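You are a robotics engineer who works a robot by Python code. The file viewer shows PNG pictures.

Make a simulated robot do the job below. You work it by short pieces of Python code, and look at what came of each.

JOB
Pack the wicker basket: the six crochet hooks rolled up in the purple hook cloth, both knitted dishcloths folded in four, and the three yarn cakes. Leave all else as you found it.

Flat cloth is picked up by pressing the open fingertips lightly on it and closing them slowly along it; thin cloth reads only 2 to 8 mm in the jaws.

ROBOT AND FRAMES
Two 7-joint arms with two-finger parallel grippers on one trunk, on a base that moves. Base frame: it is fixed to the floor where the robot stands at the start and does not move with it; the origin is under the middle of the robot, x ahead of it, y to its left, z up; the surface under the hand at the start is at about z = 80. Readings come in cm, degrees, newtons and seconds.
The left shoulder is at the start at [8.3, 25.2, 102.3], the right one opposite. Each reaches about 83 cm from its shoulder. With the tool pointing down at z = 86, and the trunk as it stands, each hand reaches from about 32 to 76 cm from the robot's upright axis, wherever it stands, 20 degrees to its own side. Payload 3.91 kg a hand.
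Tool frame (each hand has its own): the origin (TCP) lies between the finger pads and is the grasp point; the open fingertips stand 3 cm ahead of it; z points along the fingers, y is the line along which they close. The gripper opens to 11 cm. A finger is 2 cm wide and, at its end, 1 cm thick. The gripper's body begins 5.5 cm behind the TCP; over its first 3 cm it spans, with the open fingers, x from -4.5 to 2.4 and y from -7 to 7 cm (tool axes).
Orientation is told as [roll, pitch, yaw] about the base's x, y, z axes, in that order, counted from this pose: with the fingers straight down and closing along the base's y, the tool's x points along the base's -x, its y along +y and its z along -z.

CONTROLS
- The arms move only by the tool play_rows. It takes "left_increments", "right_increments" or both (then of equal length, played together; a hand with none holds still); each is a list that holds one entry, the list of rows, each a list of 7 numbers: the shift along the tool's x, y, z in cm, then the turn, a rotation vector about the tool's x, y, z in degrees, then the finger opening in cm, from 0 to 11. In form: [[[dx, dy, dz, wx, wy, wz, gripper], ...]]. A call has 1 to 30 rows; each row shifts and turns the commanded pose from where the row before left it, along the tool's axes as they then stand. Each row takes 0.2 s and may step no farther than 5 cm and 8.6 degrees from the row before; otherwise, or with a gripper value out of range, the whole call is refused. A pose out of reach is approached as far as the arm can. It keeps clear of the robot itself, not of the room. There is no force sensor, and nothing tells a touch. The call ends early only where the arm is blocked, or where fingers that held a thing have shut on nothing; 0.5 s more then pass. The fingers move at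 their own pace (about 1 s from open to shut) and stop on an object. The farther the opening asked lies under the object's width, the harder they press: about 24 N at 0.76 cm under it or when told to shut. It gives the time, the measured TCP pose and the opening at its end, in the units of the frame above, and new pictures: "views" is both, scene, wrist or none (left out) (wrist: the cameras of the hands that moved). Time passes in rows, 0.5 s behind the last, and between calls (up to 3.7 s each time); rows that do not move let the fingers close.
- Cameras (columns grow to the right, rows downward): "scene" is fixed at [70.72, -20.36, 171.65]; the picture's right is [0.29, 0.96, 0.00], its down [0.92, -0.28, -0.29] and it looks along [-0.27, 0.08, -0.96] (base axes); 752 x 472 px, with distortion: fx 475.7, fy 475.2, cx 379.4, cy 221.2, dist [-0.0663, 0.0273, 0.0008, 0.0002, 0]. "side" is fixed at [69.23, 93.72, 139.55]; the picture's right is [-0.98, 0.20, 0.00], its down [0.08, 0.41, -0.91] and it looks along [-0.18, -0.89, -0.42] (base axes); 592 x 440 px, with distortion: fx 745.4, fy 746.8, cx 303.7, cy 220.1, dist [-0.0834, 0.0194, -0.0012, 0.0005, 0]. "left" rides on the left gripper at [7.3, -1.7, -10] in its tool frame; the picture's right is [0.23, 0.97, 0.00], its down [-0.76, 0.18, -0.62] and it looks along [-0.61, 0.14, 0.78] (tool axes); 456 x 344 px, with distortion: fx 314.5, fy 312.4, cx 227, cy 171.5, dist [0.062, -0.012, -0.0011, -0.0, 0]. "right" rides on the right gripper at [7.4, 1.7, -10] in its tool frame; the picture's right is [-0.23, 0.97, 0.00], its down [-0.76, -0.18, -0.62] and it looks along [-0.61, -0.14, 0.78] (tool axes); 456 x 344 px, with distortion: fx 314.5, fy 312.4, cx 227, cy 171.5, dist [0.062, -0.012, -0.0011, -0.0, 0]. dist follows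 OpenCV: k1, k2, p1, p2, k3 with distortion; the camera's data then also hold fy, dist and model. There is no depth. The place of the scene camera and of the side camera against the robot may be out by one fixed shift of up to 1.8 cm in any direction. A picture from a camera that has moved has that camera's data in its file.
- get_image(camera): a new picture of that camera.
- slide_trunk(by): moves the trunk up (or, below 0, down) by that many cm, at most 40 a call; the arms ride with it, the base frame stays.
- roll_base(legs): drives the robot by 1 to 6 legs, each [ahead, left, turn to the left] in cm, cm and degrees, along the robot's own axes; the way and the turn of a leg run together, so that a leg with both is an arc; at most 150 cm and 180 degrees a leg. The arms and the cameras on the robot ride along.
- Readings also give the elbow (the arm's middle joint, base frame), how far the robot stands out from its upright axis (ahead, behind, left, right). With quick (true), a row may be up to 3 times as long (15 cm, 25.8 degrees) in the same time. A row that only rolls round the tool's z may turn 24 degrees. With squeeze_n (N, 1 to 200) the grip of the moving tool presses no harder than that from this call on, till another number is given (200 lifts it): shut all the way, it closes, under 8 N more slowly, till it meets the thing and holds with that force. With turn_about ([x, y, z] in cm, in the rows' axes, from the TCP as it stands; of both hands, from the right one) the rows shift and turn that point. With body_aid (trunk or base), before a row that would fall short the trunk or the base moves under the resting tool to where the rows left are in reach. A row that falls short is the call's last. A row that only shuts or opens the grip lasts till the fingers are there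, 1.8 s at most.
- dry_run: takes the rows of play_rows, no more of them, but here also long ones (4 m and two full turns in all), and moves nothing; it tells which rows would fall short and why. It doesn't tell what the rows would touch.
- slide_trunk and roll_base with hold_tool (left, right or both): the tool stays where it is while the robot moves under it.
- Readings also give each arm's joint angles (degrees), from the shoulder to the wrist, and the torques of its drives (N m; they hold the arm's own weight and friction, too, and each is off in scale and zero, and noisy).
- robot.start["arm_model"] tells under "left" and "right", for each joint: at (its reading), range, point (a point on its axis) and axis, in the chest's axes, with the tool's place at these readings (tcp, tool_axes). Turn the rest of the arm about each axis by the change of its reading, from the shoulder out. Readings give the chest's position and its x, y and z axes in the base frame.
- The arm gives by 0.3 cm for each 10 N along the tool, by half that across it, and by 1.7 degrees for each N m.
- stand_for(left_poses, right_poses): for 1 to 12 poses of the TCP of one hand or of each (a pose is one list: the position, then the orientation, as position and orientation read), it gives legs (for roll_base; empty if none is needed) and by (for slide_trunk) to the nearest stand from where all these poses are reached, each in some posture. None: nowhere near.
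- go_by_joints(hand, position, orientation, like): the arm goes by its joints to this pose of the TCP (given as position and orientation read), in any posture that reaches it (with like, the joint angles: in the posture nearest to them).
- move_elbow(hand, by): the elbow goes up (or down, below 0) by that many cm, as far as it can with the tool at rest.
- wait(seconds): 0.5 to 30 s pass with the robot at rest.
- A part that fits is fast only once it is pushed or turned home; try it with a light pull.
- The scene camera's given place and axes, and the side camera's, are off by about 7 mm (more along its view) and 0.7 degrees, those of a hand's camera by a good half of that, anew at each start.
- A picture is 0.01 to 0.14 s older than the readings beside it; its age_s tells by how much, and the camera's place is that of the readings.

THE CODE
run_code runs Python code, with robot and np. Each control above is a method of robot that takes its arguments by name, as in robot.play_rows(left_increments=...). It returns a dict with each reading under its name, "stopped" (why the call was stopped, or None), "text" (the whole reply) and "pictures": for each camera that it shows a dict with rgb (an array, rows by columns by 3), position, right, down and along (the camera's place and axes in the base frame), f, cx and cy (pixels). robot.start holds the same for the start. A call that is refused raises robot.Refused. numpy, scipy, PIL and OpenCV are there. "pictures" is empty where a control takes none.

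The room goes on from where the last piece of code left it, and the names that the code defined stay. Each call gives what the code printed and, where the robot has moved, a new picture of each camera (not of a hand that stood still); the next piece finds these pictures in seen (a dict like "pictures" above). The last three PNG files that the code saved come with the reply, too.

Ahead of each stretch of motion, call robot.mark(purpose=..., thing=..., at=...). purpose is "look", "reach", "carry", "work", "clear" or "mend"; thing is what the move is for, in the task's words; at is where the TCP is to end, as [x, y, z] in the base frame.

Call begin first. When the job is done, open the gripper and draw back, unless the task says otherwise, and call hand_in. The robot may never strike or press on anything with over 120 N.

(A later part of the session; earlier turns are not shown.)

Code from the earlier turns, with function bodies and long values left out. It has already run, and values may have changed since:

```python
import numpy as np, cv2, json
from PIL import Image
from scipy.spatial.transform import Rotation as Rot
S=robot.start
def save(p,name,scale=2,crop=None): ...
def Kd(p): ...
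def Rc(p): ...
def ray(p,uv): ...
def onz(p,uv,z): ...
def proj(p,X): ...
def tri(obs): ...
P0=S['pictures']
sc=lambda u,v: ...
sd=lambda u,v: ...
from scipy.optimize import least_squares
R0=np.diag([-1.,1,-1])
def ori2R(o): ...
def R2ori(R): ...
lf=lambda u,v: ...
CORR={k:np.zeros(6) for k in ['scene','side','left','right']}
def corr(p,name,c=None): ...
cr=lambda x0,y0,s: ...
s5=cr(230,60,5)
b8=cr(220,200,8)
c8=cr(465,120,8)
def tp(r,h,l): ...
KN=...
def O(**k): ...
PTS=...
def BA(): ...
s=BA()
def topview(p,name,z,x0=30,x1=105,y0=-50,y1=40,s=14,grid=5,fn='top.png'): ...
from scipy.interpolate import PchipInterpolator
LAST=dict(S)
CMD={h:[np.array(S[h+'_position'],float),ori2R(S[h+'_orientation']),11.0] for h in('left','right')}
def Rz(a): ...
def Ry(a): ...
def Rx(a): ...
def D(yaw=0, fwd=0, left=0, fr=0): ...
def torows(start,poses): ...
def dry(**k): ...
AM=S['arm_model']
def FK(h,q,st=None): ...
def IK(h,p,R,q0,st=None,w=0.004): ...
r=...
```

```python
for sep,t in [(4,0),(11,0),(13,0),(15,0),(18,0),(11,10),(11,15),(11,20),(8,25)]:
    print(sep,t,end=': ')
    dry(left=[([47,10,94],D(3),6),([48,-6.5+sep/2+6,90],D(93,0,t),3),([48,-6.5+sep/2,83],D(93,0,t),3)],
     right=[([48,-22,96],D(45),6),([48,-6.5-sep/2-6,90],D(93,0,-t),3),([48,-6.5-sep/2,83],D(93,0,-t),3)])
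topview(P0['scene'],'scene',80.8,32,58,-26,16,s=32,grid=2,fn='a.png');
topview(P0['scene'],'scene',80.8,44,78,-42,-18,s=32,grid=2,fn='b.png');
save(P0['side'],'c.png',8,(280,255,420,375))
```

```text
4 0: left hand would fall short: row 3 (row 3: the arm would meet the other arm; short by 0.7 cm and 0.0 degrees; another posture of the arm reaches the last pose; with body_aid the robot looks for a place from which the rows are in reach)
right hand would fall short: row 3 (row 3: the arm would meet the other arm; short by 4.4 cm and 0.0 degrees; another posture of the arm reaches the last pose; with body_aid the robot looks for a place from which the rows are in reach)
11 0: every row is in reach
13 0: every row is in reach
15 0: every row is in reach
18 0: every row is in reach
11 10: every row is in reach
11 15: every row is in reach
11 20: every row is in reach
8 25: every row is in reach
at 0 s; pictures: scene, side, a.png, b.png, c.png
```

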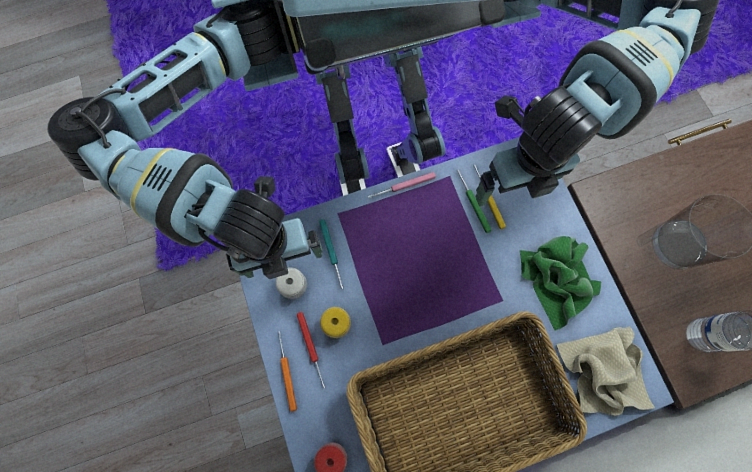

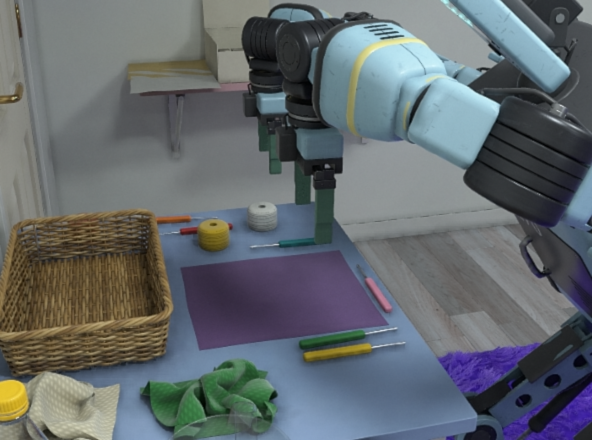

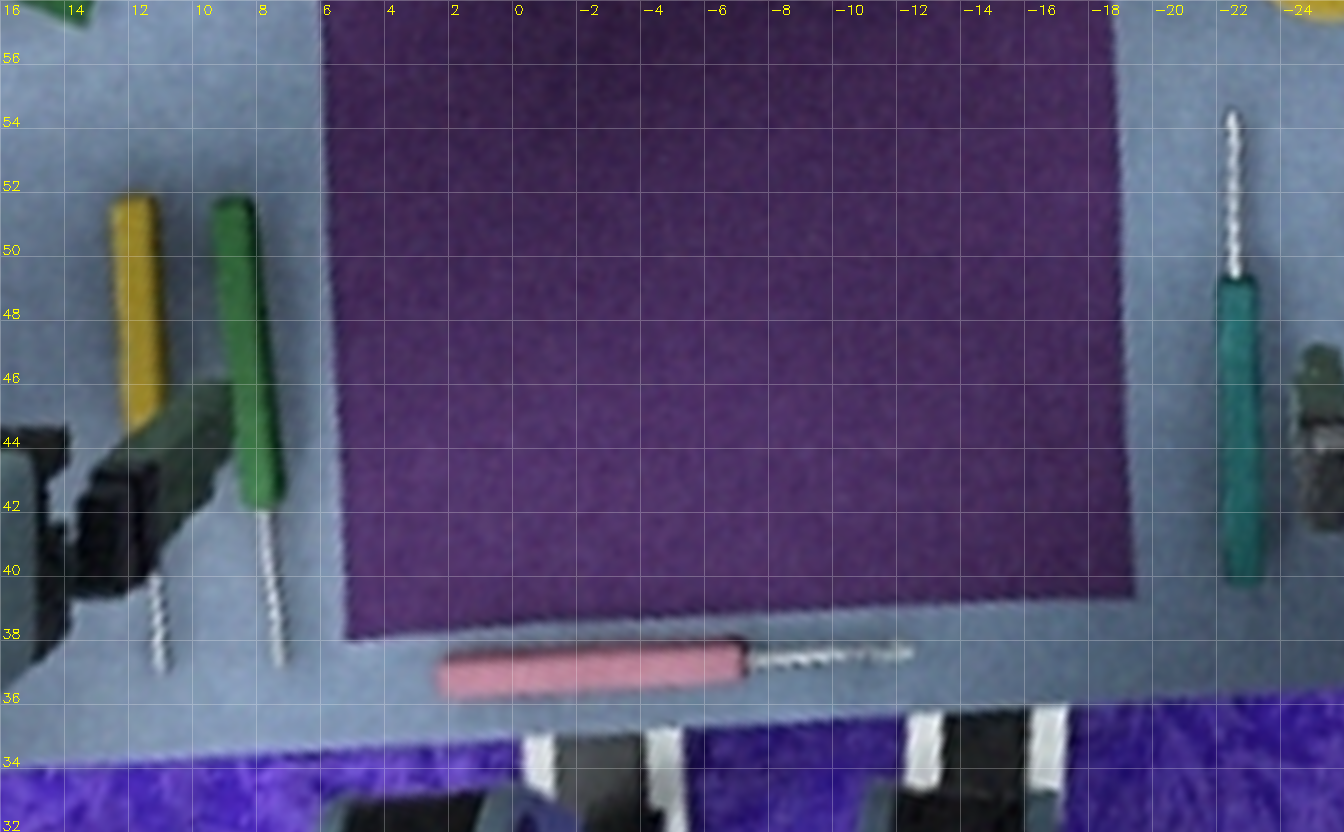

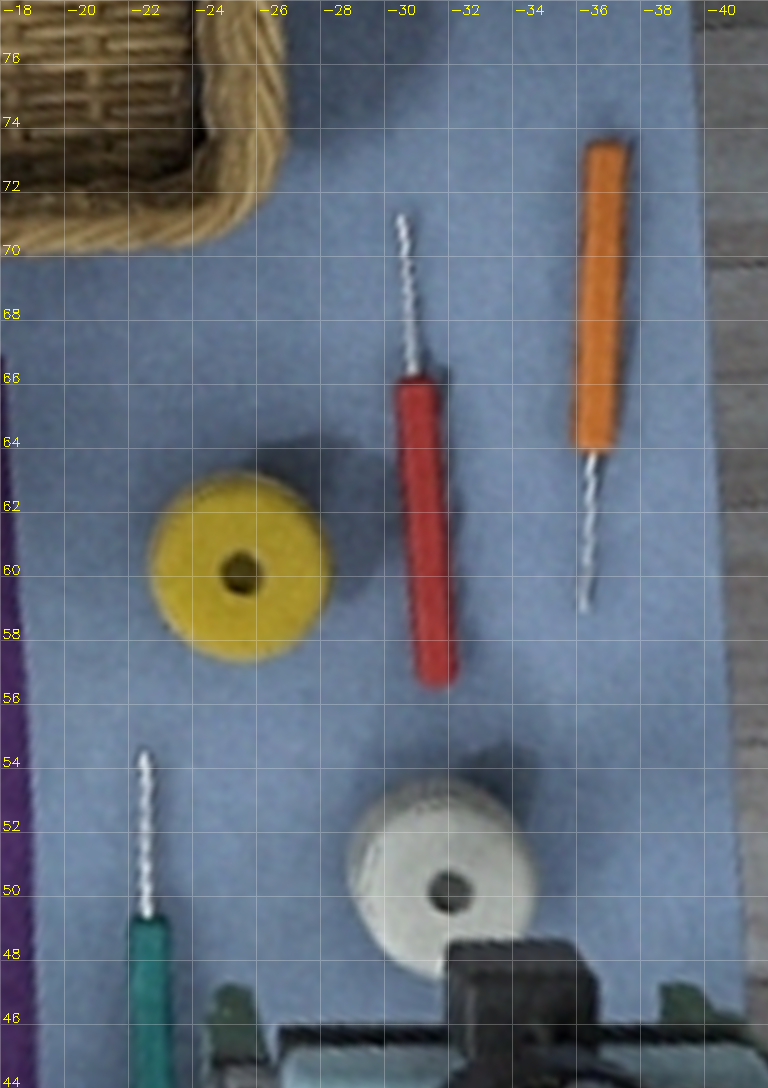

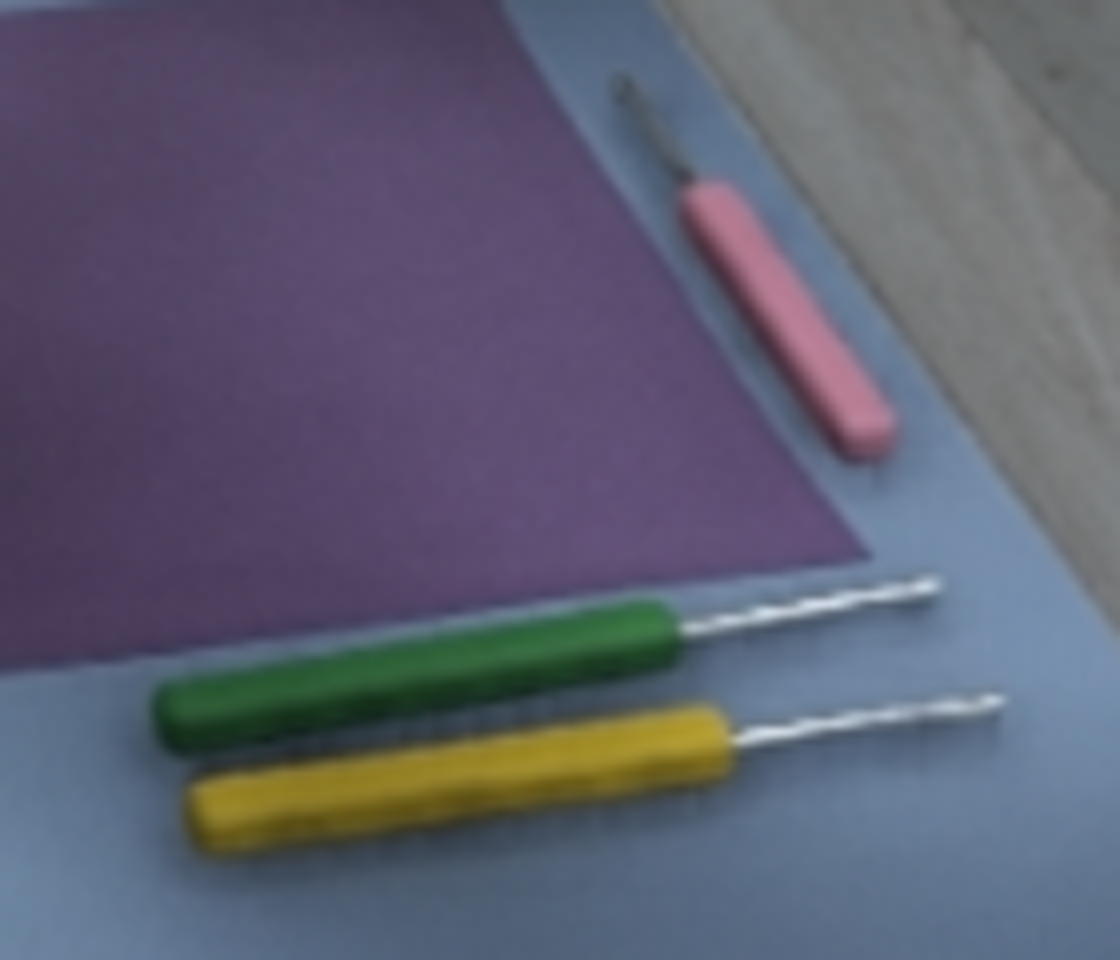

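```python
FR=2.8
PAR={'left':np.r_[S['left_position'],-0.4,0.1,0.],'right':np.r_[S['right_position'],-0.3,-0.1,0.]}
GR={'left':11.,'right':11.}
def PR(a): return D(a[3],a[4],a[5],FR)
def W(x,y,z,yaw=0,fwd=0,left=0,g=None,v=4.0,w=8.2): return dict(a=np.array([x,y,z,yaw,fwd,left],float),g=g,v=v,w=w)
def geo(a0,wps,s=None):
    A=np.array([a0]+[w['a'] for w in wps])
    if s is None:
        d=[max(np.linalg.norm(A[i+1,:3]-A[i,:3]),np.linalg.norm(A[i+1,3:]-A[i,3:])*.3,1e-2) for i in range(len(wps))]
        s=np.r_[0,np.cumsum(d)]
    return s,PchipInterpolator(s,A)
def plan(starts,WP,acc=0.45,nmin=1):
    # starts: {hand:(a,g)}; WP: {hand:[waypoints]} with equal counts -> one shared timing
    hs=list(WP);n=len(WP[hs[0]])
    ss=[np.diff(geo(starts[h][0],WP[h])[0]) for h in hs]
    s=np.r_[0,np.cumsum(np.max(ss,0))]
    F={h:geo(starts[h][0],WP[h],s)[1] for h in hs}
    u=np.linspace(0,s[-1],400);seg=np.clip(np.searchsorted(s,u[1:]-1e-9)-1,0,n-1)
    dt=np.full(399,1e-6)
    for h in hs:
        A=F[h](u);Rs=Rot.from_matrix(np.array([PR(a) for a in A]))
        dr=np.degrees((Rs[:-1].inv()*Rs[1:]).magnitude());dp=np.linalg.norm(np.diff(A[:,:3],axis=0),axis=1)
        dt=np.maximum(dt,np.maximum(dp/np.array([w['v'] for w in WP[h]])[seg],dr/np.array([w['w'] for w in WP[h]])[seg]))
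    du=u[1];vm=du/dt;a=acc*4
    v=np.r_[0,np.minimum(vm[:-1],vm[1:]),0]
    for i in range(1,400): v[i]=min(v[i],np.sqrt(v[i-1]**2+2*a*du))
    for i in range(398,-1,-1): v[i]=min(v[i],np.sqrt(v[i+1]**2+2*a*du))
    t=np.r_[0,np.cumsum(2*du/(v[:-1]+v[1:]))]
    N=max(int(np.ceil(t[-1])),nmin);uu=np.interp(np.arange(1,N+1)*t[-1]/N,t,u)
    out={}
    for h in hs:
        g=starts[h][1];gs=[]
        for w in WP[h]:
            g=g if w['g'] is None else w['g'];gs.append(g)
        out[h]=[(F[h](x),gs[int(np.clip(np.searchsorted(s,x-1e-9)-1,0,n-1))]) for x in uu]
    return out
class Seq:
    def __init__(s): s.r={'left':[],'right':[]}
    def cur(s,h): return s.r[h][-1] if s.r[h] else (PAR[h].copy(),GR[h])
    def sync(s):
        n=max(len(v) for v in s.r.values())
        for h in s.r: s.r[h]+=[s.cur(h)]*(n-len(s.r[h]))
        return s
    def go(s,h,*wps,**k): s.r[h]+=plan({h:s.cur(h)},{h:list(wps)},**k)[h];return s
    def both(s,L,R,**k):
        s.sync();o=plan({h:s.cur(h) for h in s.r},{'left':L,'right':R},**k)
        for h in o: s.r[h]+=o[h]
        return s
    def hold(s,h,n,g=None):
        for hh in (['left','right'] if h=='both' else [h]):
            a,g0=s.cur(hh);s.r[hh]+=[(a,g0 if g is None else g)]*n
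        return s
    def ramp(s,h,gs):
        for g in gs: s.hold(h,1,g)
        return s
    def dry(s):
        hs=[h for h in s.r if s.r[h]];s.sync();n=len(s.r[hs[0]]);idx=sorted(set(np.linspace(0,n-1,min(n,30)).round().astype(int)))
        r=robot.dry_run(**{h+'_increments':[torows((PAR[h][:3],PR(PAR[h])),[(s.r[h][i][0][:3],PR(s.r[h][i][0]),s.r[h][i][1]) for i in idx])] for h in hs})
        for h in s.r:
            if h not in hs: s.r[h]=[]
        print('dry',n,r['text']);return 'every row is in reach' in r['text']
    def run(s,views=None,**k):
        global LAST
        hs=[h for h in s.r if s.r[h]];s.sync();n=len(s.r[hs[0]])
        nc=int(np.ceil(n/30));cuts=k.pop('cuts',None) or [int(round(n*(i+1)/nc)) for i in range(nc)];i0=0
        for i1 in cuts:
            a={h+'_increments':[torows((PAR[h][:3],PR(PAR[h])),[(x[:3],PR(x),g) for x,g in s.r[h][i0:i1]])] for h in hs}
            if views and i1==n: a['views']=views
            r=robot.play_rows(**a,**k);LAST={**LAST,**r}
            for h in hs: PAR[h]=s.r[h][i1-1][0].copy();GR[h]=s.r[h][i1-1][1]
            i0=i1
            if r['stopped']: print('STOPPED',r['stopped']);print(r['text']);raise RuntimeError('stopped')
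        rep(hs);return r
def rep(hs=('left','right')):
    for h in hs:
        e=Rot.from_matrix(ori2R(LAST[h+'_orientation'])@PR(PAR[h]).T).as_rotvec(degrees=True)
        print(f"t={LAST['time']} {h} cmd",PAR[h],'err',np.array(LAST[h+'_position'])-PAR[h][:3],e,'open',LAST[h+'_opening'],'q',np.round(LAST[h+'_joint angles']).astype(int),'tq',LAST[h+'_joint torques'])
robot.mark(purpose='reach',thing='crochet hooks (green and yellow, orange)',at=[47,9.9,83.25])
q=Seq().both([W(47,9.9,89,4.6,g=6.2)],[W(67.5,-36.65,89,-3,g=3.2)])
if q.dry(): r=q.run(views='both'); print(r['text'])
```

```text
dry 8 every row is in reach
t=2.1 left cmd [47.   9.9 89.   4.6  0.   0. ] err [-0.11 -0.02 -0.05] [ 0.12 -0.19 -0.1 ] open 6.21 q [ 142   30 -101  110  -76   83  -98] tq [14.6, -1.31, 7.02, -0.5, 0.03, -0.26, 0.17]
t=2.1 right cmd [ 67.5  -36.65  89.    -3.     0.     0.  ] err [-0.02  0.01  0.  ] [-0.2   0.01 -0.  ] open 3.25 q [ 134   35 -101   50   99  -92   18] tq [20.7, -0.55, 5.52, -1.22, -0.06, 0.09, -0.07]
time: 2.1
left_position: [46.89, 9.88, 88.95]
left_orientation: [0.1, -0.2, 4.5]
left_opening: 6.21
left_joint angles: [142.5, 29.6, -101.2, 109.6, -76.2, 83.0, -97.9]
left_joint torques: [14.6, -1.31, 7.02, -0.5, 0.03, -0.26, 0.17]
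left_elbow: [37.39, 39.08, 111.0]
right_position: [67.48, -36.64, 89.0]
right_orientation: [-0.2, 0.0, -3.0]
right_opening: 3.25
right_joint angles: [134.5, 34.6, -100.7, 50.3, 99.3, -91.5, 18.1]
right_joint torques: [20.7, -0.55, 5.52, -1.22, -0.06, 0.09, -0.07]
right_elbow: [37.11, -41.7, 106.69]
left joints allow a turn about the tool's z of: [70.0, -280.0]
right joints allow a turn about the tool's z of: [150.0, -190.0]
trunk travel left (down, up): [-28.3, 23.2]
robot x, y, heading: [-0.01, -0.04, 0.1]
stands out: [72.0, 32.0, 46.0, 49.0]
chest position: [6.7, -0.02, 103.39]
chest axes: [[0.8239, 0.0, -0.5667], [0.0, 1.0, 0.0], [0.5667, 0.0, 0.8239]]
at 2 s; pictures: scene, right, left, side
```

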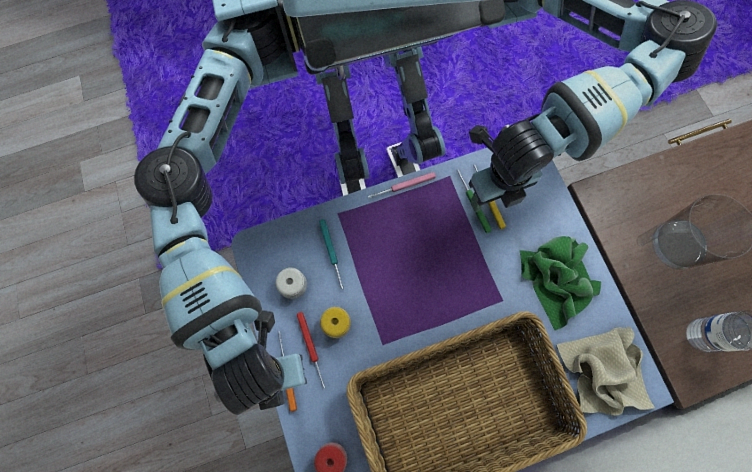

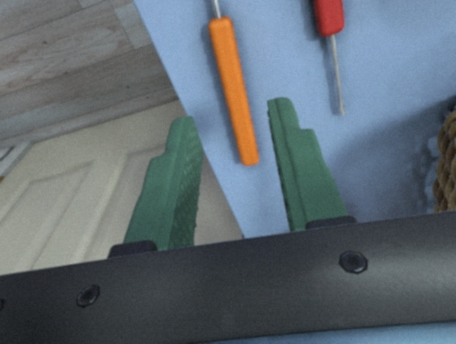

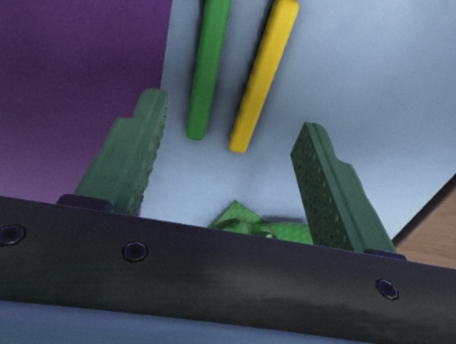

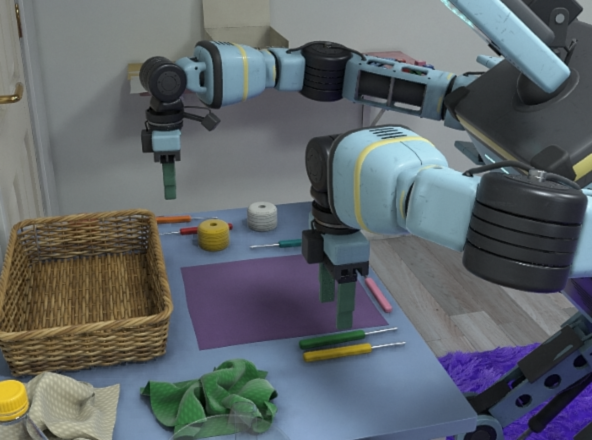

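```python
P1=dict(r['pictures']);r1=r
print(P1.keys())
a=topview(P1['left'],'left',81.1,40,58,2,18,s=36,grid=2,fn=None)
b=topview(P1['right'],'right',81.1,60,78,-43,-27,s=36,grid=2,fn=None)
Image.fromarray(np.hstack([a,b])).save('a.png')
save(P1['side'],'b.png',6,(120,40,260,210))
save(P1['scene'],'c.png',6,(180,280,340,440))
for n in ('side','scene'):
    print(n,proj(corr(P1[n],n),[tp(r,'right',l) for l in [(7.4,1.7,-10),(0,0,3),(0,0,-19)]]))
print(np.array(ori2R(r['right_orientation'])).T@(tri([(corr(P1['side'],'side'),(210,122)),(corr(P1['scene'],'scene'),(266,322))])[0]-r['right_position']))
```

```text
dict_keys(['scene', 'right', 'left'])
Traceback (most recent call last):
  File "code8", line 7, in <module>
    save(P1['side'],'b.png',6,(120,40,260,210))
         ~~^^^^^^^^
KeyError: 'side'
at 2 s; pictures: a.png
```

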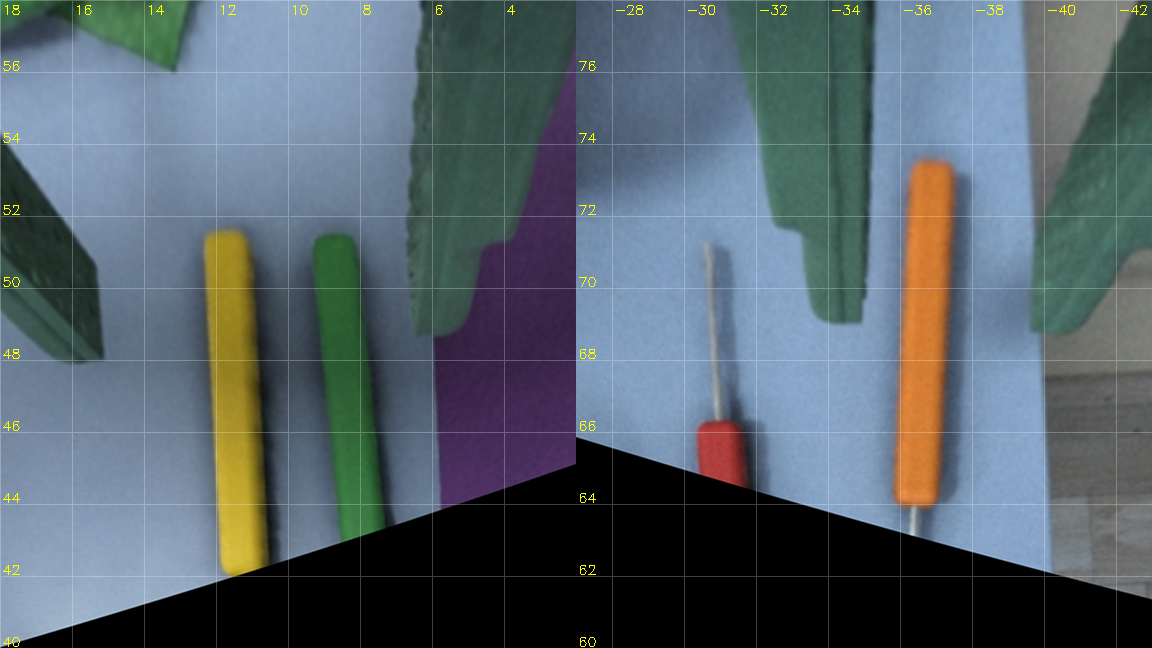

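```python
P1=dict(seen);print(P1.keys())
save(P1['side'],'b.png',6,(120,40,260,210))
save(P1['scene'],'c.png',6,(180,280,340,440))
for n in ('side','scene'):
    print(n,proj(corr(P1[n],n),[tp(r,'right',l) for l in [(7.4,1.7,-10),(0,0,3),(0,0,-19)]]))
print(np.array(ori2R(r['right_orientation'])).T@(tri([(corr(P1['side'],'side'),(210,122)),(corr(P1['scene'],'scene'),(266,322))])[0]-r['right_position']))
```

```text
dict_keys(['scene', 'right', 'left', 'side'])
side [[206.85 128.1 ]
 [170.24 193.77]
 [161.84  77.7 ]]
scene [[267.03 326.49]
 [281.43 377.07]
 [248.42 379.47]]
[  7.97   1.9  -11.17]
at 2 s; pictures: b.png, c.png
```

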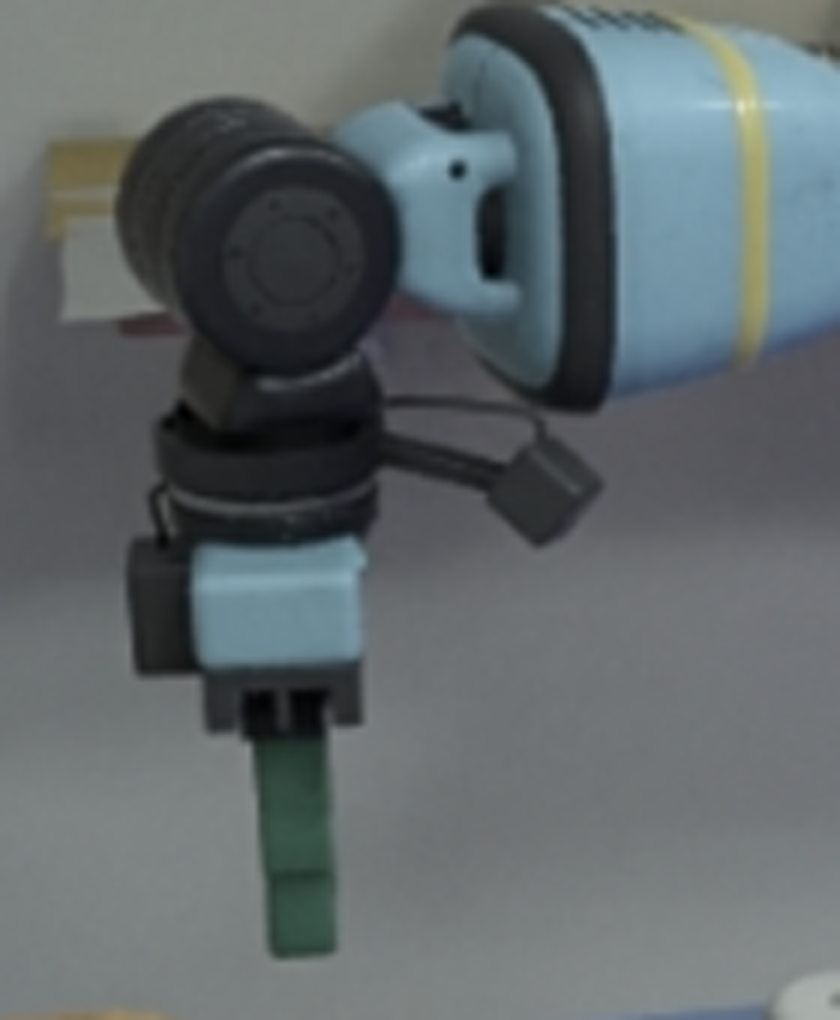

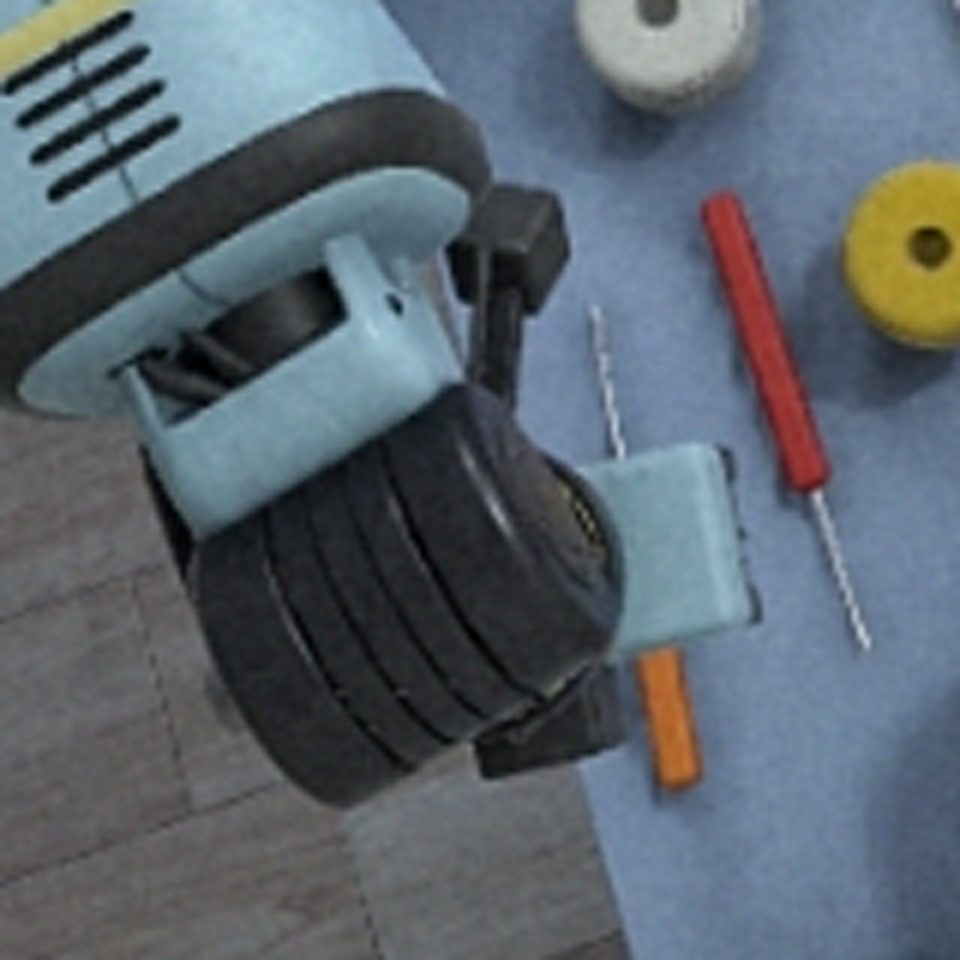

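```python
robot.mark(purpose='reach',thing='crochet hooks (green and yellow, orange)',at=[46.85,9.9,83.3])
q=Seq().both([W(46.85,9.9,83.3,4.6,v=2)],[W(68.75,-36.68,83.3,-3,v=2)]).hold('both',1).hold('both',5,0)
r=q.run(views='both',squeeze_n=15)
```

```text
t=9.4 left cmd [46.85  9.9  83.3   4.6   0.    0.  ] err [-0.04  0.08  0.03] [ 0.01 -0.1  -0.1 ] open 2.52 q [ 138   29 -105  111  -82   78  -96] tq [14.47, -1.25, 6.63, -0.21, -0.01, -0.31, 0.15]
t=9.4 right cmd [ 68.75 -36.68  83.3   -3.     0.     0.  ] err [0.04 0.1  0.43] [ 0.48 -0.42  0.2 ] open 0.03 q [ 128   32 -100   45   98  -87   15] tq [16.16, 1.0, 3.25, -1.47, -0.55, -0.08, -0.12]
at 9 s; pictures: scene, right, left, side
```

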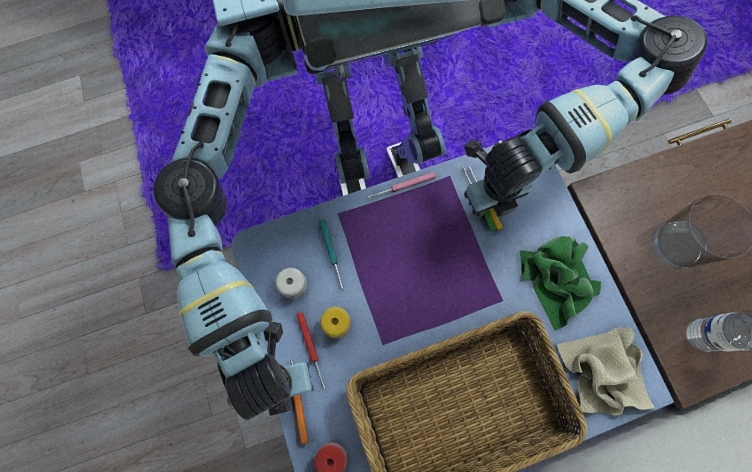

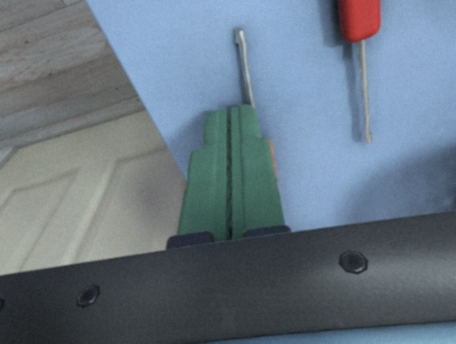

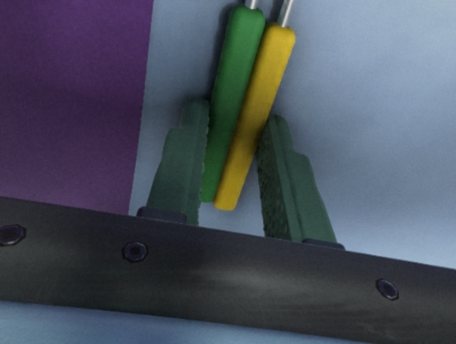

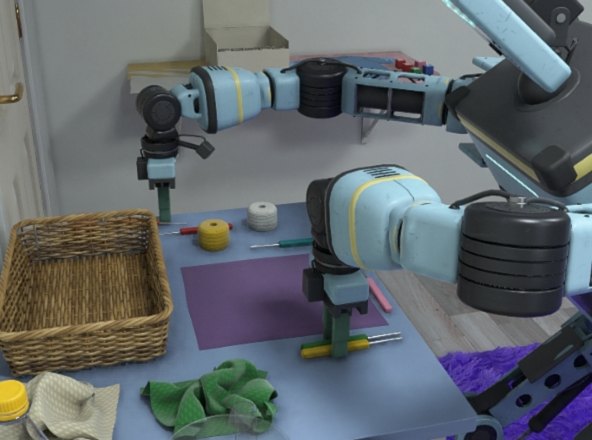

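```python
P2=dict(seen);r2=r
save(P2['right'],'a.png',4,(120,0,420,280))
save(P2['side'],'b.png',10,(130,160,230,260))
topview(P2['scene'],'scene',80.6,56,90,-44,-22,s=30,grid=2,fn='c.png');
print(onz(corr(P2['right'],'right'),(240,29),80.6))
print(r['text'])
```

```text
[ 64.86 -35.25  80.6 ]
time: 9.4
left_position: [46.81, 9.98, 83.33]
left_orientation: [0.0, -0.1, 4.5]
left_opening: 2.52
left_joint angles: [137.5, 29.2, -105.3, 110.6, -82.4, 77.9, -96.4]
left_joint torques: [14.47, -1.25, 6.63, -0.21, -0.01, -0.31, 0.15]
left_elbow: [38.2, 38.91, 108.4]
right_position: [68.79, -36.58, 83.73]
right_orientation: [0.5, -0.4, -2.8]
right_opening: 0.03
right_joint angles: [128.4, 32.1, -99.5, 44.7, 98.0, -86.6, 15.0]
right_joint torques: [16.16, 1.0, 3.25, -1.47, -0.55, -0.08, -0.12]
right_elbow: [38.09, -40.39, 103.79]
left joints allow a turn about the tool's z of: [70.0, -290.0]
right joints allow a turn about the tool's z of: [160.0, -180.0]
trunk travel left (down, up): [-28.3, 23.2]
robot x, y, heading: [-0.01, -0.04, 0.1]
stands out: [73.0, 32.0, 46.0, 47.0]
chest position: [6.62, 0.05, 103.41]
chest axes: [[0.8246, -0.0003, -0.5657], [0.0, 1.0, -0.0005], [0.5657, 0.0004, 0.8246]]
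at 9 s; pictures: a.png, b.png, c.png
```

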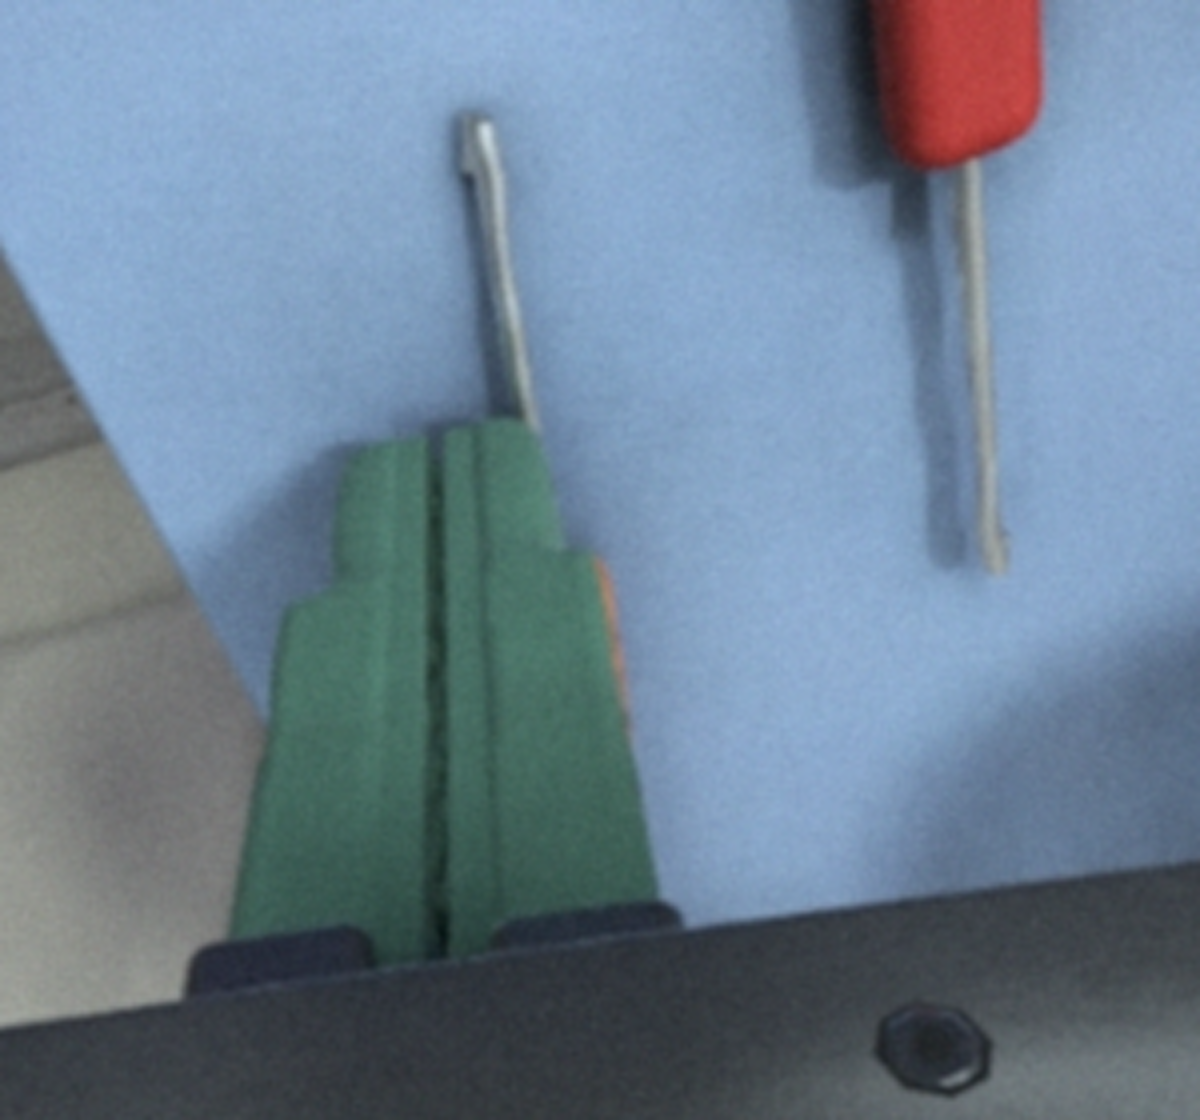

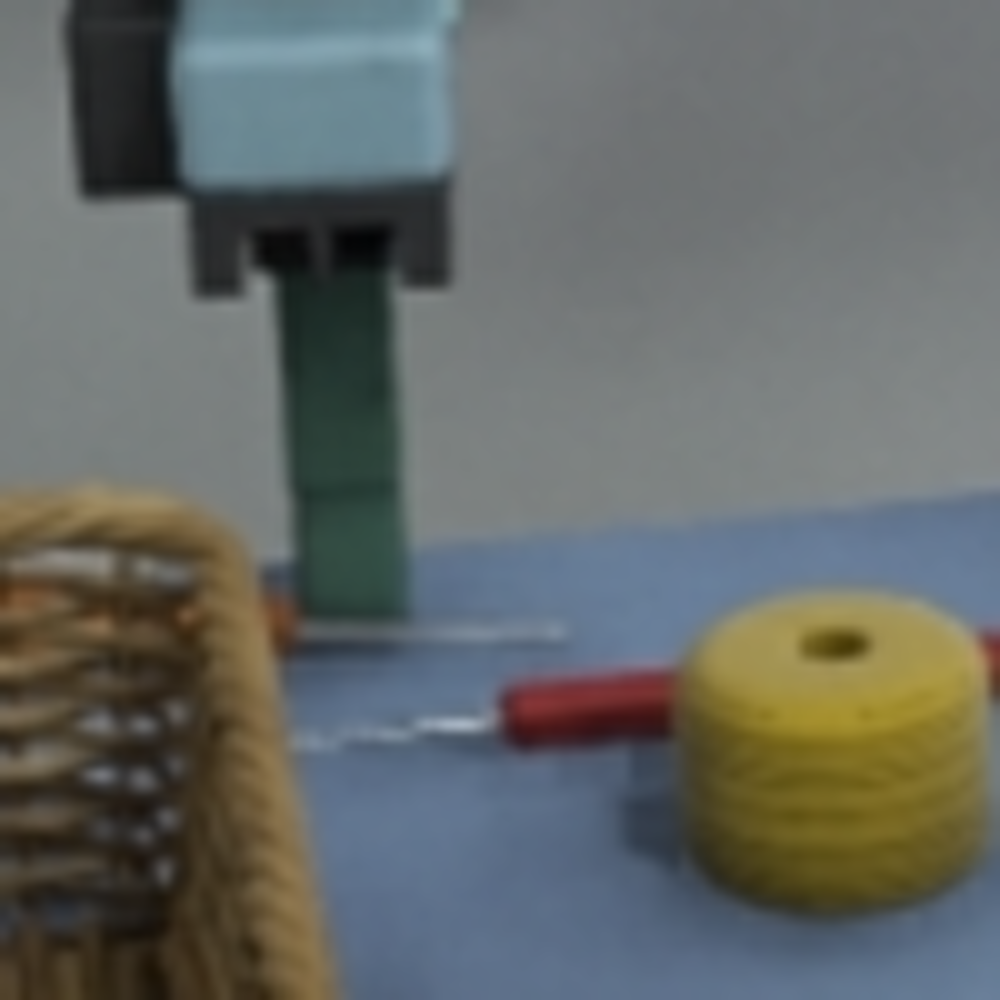

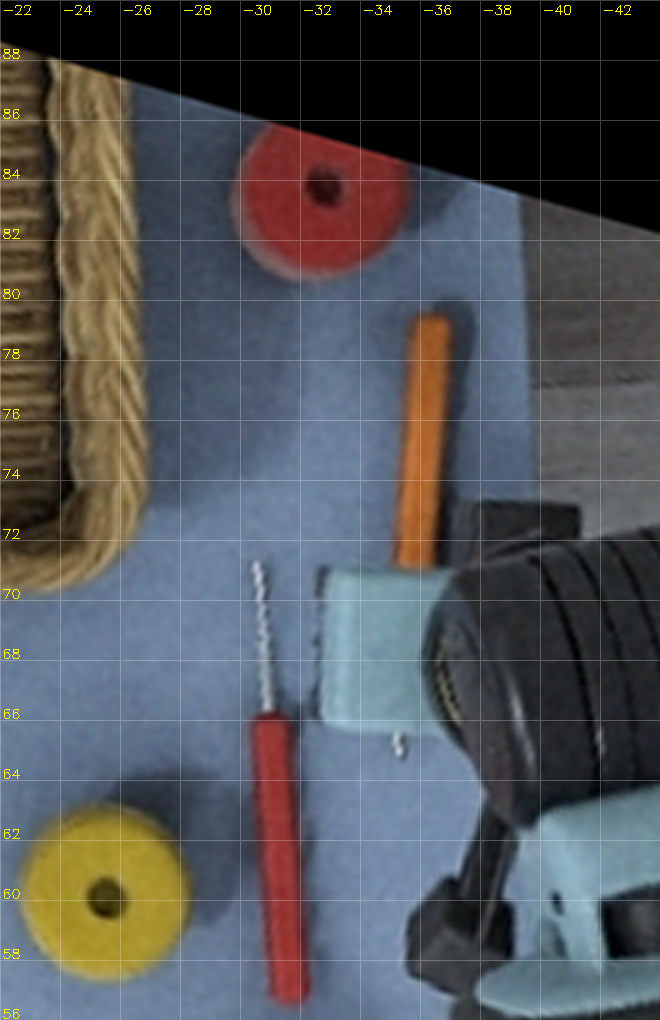

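```python
O0=np.array([38.46,-6.95]);U=np.array([np.cos(np.radians(FR)),np.sin(np.radians(FR))]);V=np.array([-U[1],U[0]])
def C(u,v): return O0+u*U+v*V
def WC(u,v,z,*a,**k): return W(*C(u,v),z,*a,**k)
robot.mark(purpose='carry',thing='green and yellow crochet hooks to the hook cloth',at=[*C(12.4,1.6),83.62])
q=Seq()
q.go('left',W(46.85,9.7,86,6,v=2),WC(12.4,2.6,86.5,90),WC(12.4,1.6,84.6,92.8,v=1.5))
q.go('right',W(68.75,-36.68,85.5,-3,v=1.5),W(72.0,-35.85,86.5,-4.5,-14,g=3.2,v=2))
if q.dry(): r=q.run(views='both',squeeze_n=7)
```

```text
Traceback (most recent call last):
  File "code12", line 7, in <module>
    q.go('left',W(46.85,9.7,86,6,v=2),WC(12.4,2.6,86.5,90),WC(12.4,1.6,84.6,92.8,v=1.5))
                                                           ~~^^^^^^^^^^^^^^^^^^^^^^^^^^
TypeError: WC() got multiple values for argument 'v'
at 9 s; pictures: none, as the robot has not moved
```

```python
def WC(cu,cv,z,*a,**k): return W(*C(cu,cv),z,*a,**k)
robot.mark(purpose='carry',thing='green and yellow crochet hooks to the hook cloth',at=[*C(12.4,1.6),83.62])
q=Seq()
q.go('left',W(46.85,9.7,86,6,v=2),WC(12.4,2.6,86.5,90),WC(12.4,1.6,84.6,92.8,v=1.5))
q.go('right',W(68.75,-36.68,85.5,-3,v=1.5),W(72.0,-35.85,86.5,-4.5,-14,g=3.2,v=2))
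if q.dry(): r=q.run(views='both',squeeze_n=7)
```

```text
dry 15 every row is in reach
t=13.0 left cmd [50.77 -4.75 84.6  92.8   0.    0.  ] err [-0.08  0.05  0.01] [ 0.  -0.1 -0.3] open 2.53 q [ 140    2 -107   83  -73   76  -11] tq [16.41, 1.56, 6.2, -1.51, -0.03, -0.49, 0.2]
t=13.0 right cmd [ 72.   -35.85  86.5   -4.5  -14.     0.  ] err [ 0.04 -0.01  0.  ] [-0.09  0.29 -0.11] open 3.2 q [ 132   35 -101   52   96  -75   21] tq [20.71, -0.68, 6.19, -0.89, -0.04, 0.24, -0.15]
at 13 s; pictures: scene, right, left, side
```

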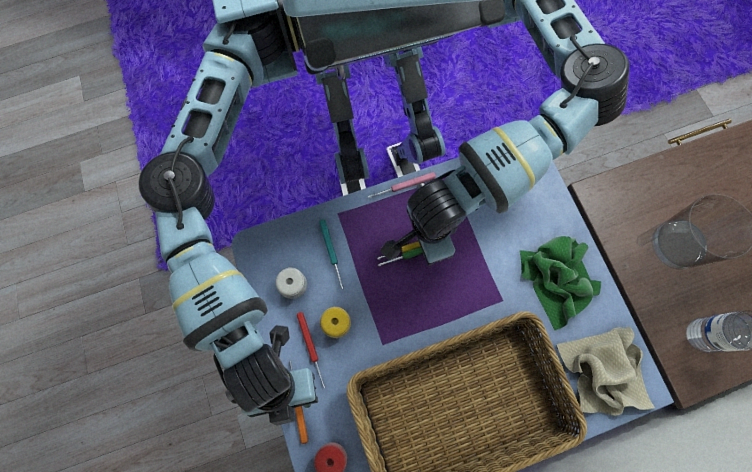

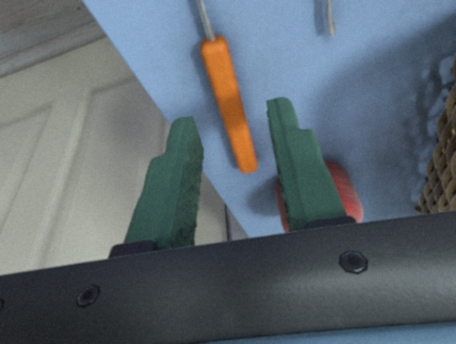

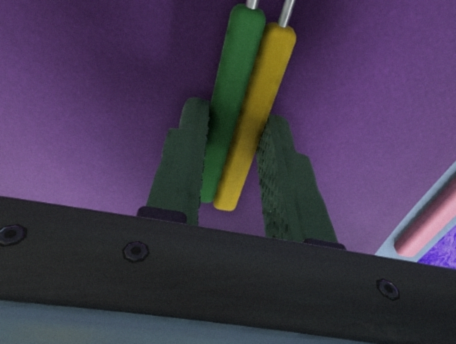

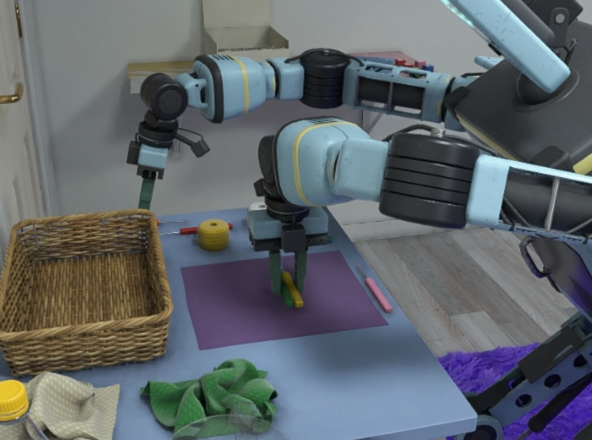

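```python
P3=dict(seen);r3=r
save(P3['right'],'a.png',5,(170,0,370,200))
a=topview(P3['right'],'right',80.7,64,82,-42,-28,s=40,grid=2,fn=None)
b=topview(P3['scene'],'scene',80.7,64,82,-42,-28,s=40,grid=2,fn=None)
Image.fromarray(np.hstack([a,b])).save('b.png')
cR=lambda P:corr(P['right'],'right')
obs=[(cR(P0),lf(803,673)),(cR(P1),(342,115)),(cR(P2),(369,142)),(cR(P3),(331,35))]
print(tri(obs),[onz(p,uv,80.5) for p,uv in obs])
print(tri(obs[1:3]))
# left camera: hook ends
cL=lambda P:corr(P['left'],'left')
print(tri([(cL(P0),lf(757,127)),(cL(P1),(238,152))]),tri([(cL(P0),lf(665,100)),(cL(P1),(196,138))]))
save(P3['side'],'c.png',8,(240,240,410,330))
```

```text
(array([ 71.64, -30.56,  80.39]), [0.23, 0.07, 0.09, 0.11]) [array([ 71.27, -30.7 ,  80.5 ]), array([ 71.63, -30.53,  80.5 ]), array([ 71.57, -30.5 ,  80.5 ]), array([ 71.7 , -30.56,  80.5 ])]
(array([ 71.67, -30.48,  80.39]), [0.03, 0.03])
(array([51.6 , 11.9 , 81.06]), [0.01, 0.01]) (array([51.55,  8.88, 80.8 ]), [0.01, 0.01])
at 13 s; pictures: a.png, b.png, c.png
```

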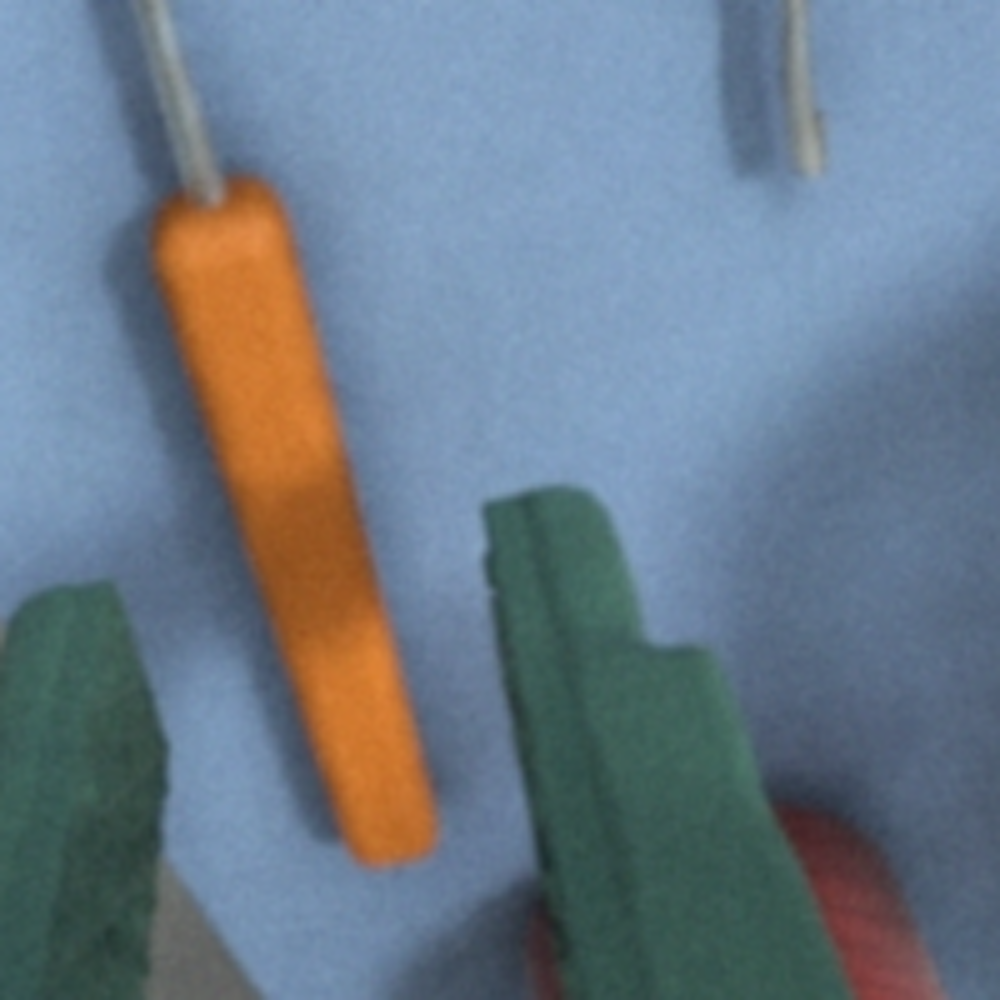

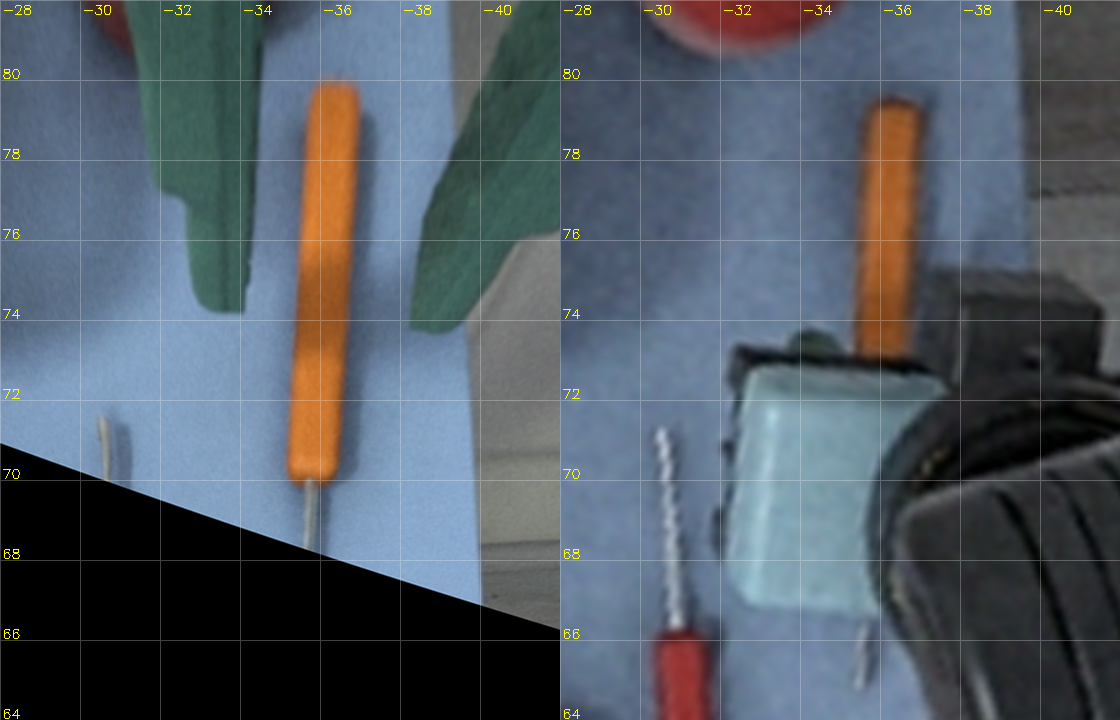

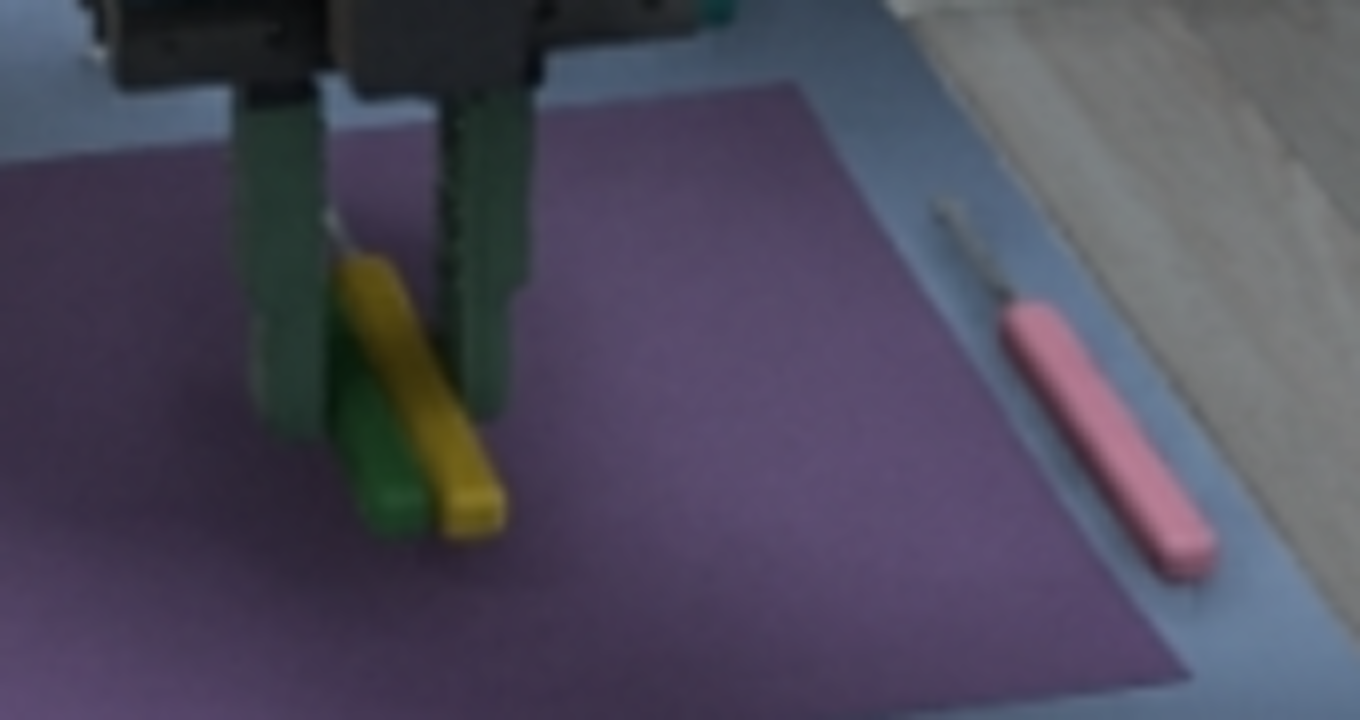

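```python
robot.mark(purpose='carry',thing='green and yellow crochet hooks onto the hook cloth; grip the orange hook',at=[*C(12.4,1.6),83.6])
q=Seq()
q.go('left',WC(12.4,1.6,83.6,92.8,v=1)).hold('left',1).hold('left',3,3.4)
q.go('right',W(72.0,-35.92,83.13,-3.6,-6,v=1.5)).hold('right',1,2.4).hold('right',4,0)
r=q.run(squeeze_n=5)
robot.mark(purpose='reach',thing='pink crochet hook',at=[37.05,-2.45,83.2])
q=Seq().go('left',WC(12.3,1.6,85.8,92.8,v=1.5),W(37.05,-2.45,86.0,93.3,g=2.4,v=3.5))
if q.dry(): r=q.run(views='both')
print(r['right_opening'])
```

```text
t=16.9 left cmd [50.77 -4.75 83.6  92.8   0.    0.  ] err [-0.06  0.06  0.01] [ 0.  -0.1 -0.3] open 3.37 q [ 139    2 -108   83  -73   75  -11] tq [16.54, 0.31, 5.95, -1.95, -0.03, -0.35, 0.25]
t=16.9 right cmd [ 72.   -35.92  83.13  -3.6   -6.     0.  ] err [-0.06 -0.07  0.14] [-0.17  0.07 -0.08] open 1.26 q [ 128   27 -100   37   98  -81   13] tq [18.52, -1.5, 4.63, -0.89, 0.25, -0.03, -0.09]
dry 8 every row is in reach
t=18.9 left cmd [37.05 -2.45 86.   93.3   0.    0.  ] err [-0.09  0.04  0.08] [ 0.21 -0.09  0.1 ] open 2.45 q [ 148    8 -106  114  -73   70   14] tq [12.99, 0.9, 6.67, -1.9, 0.07, -0.36, 0.17]
1.26
at 19 s; pictures: scene, right, left, side
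```

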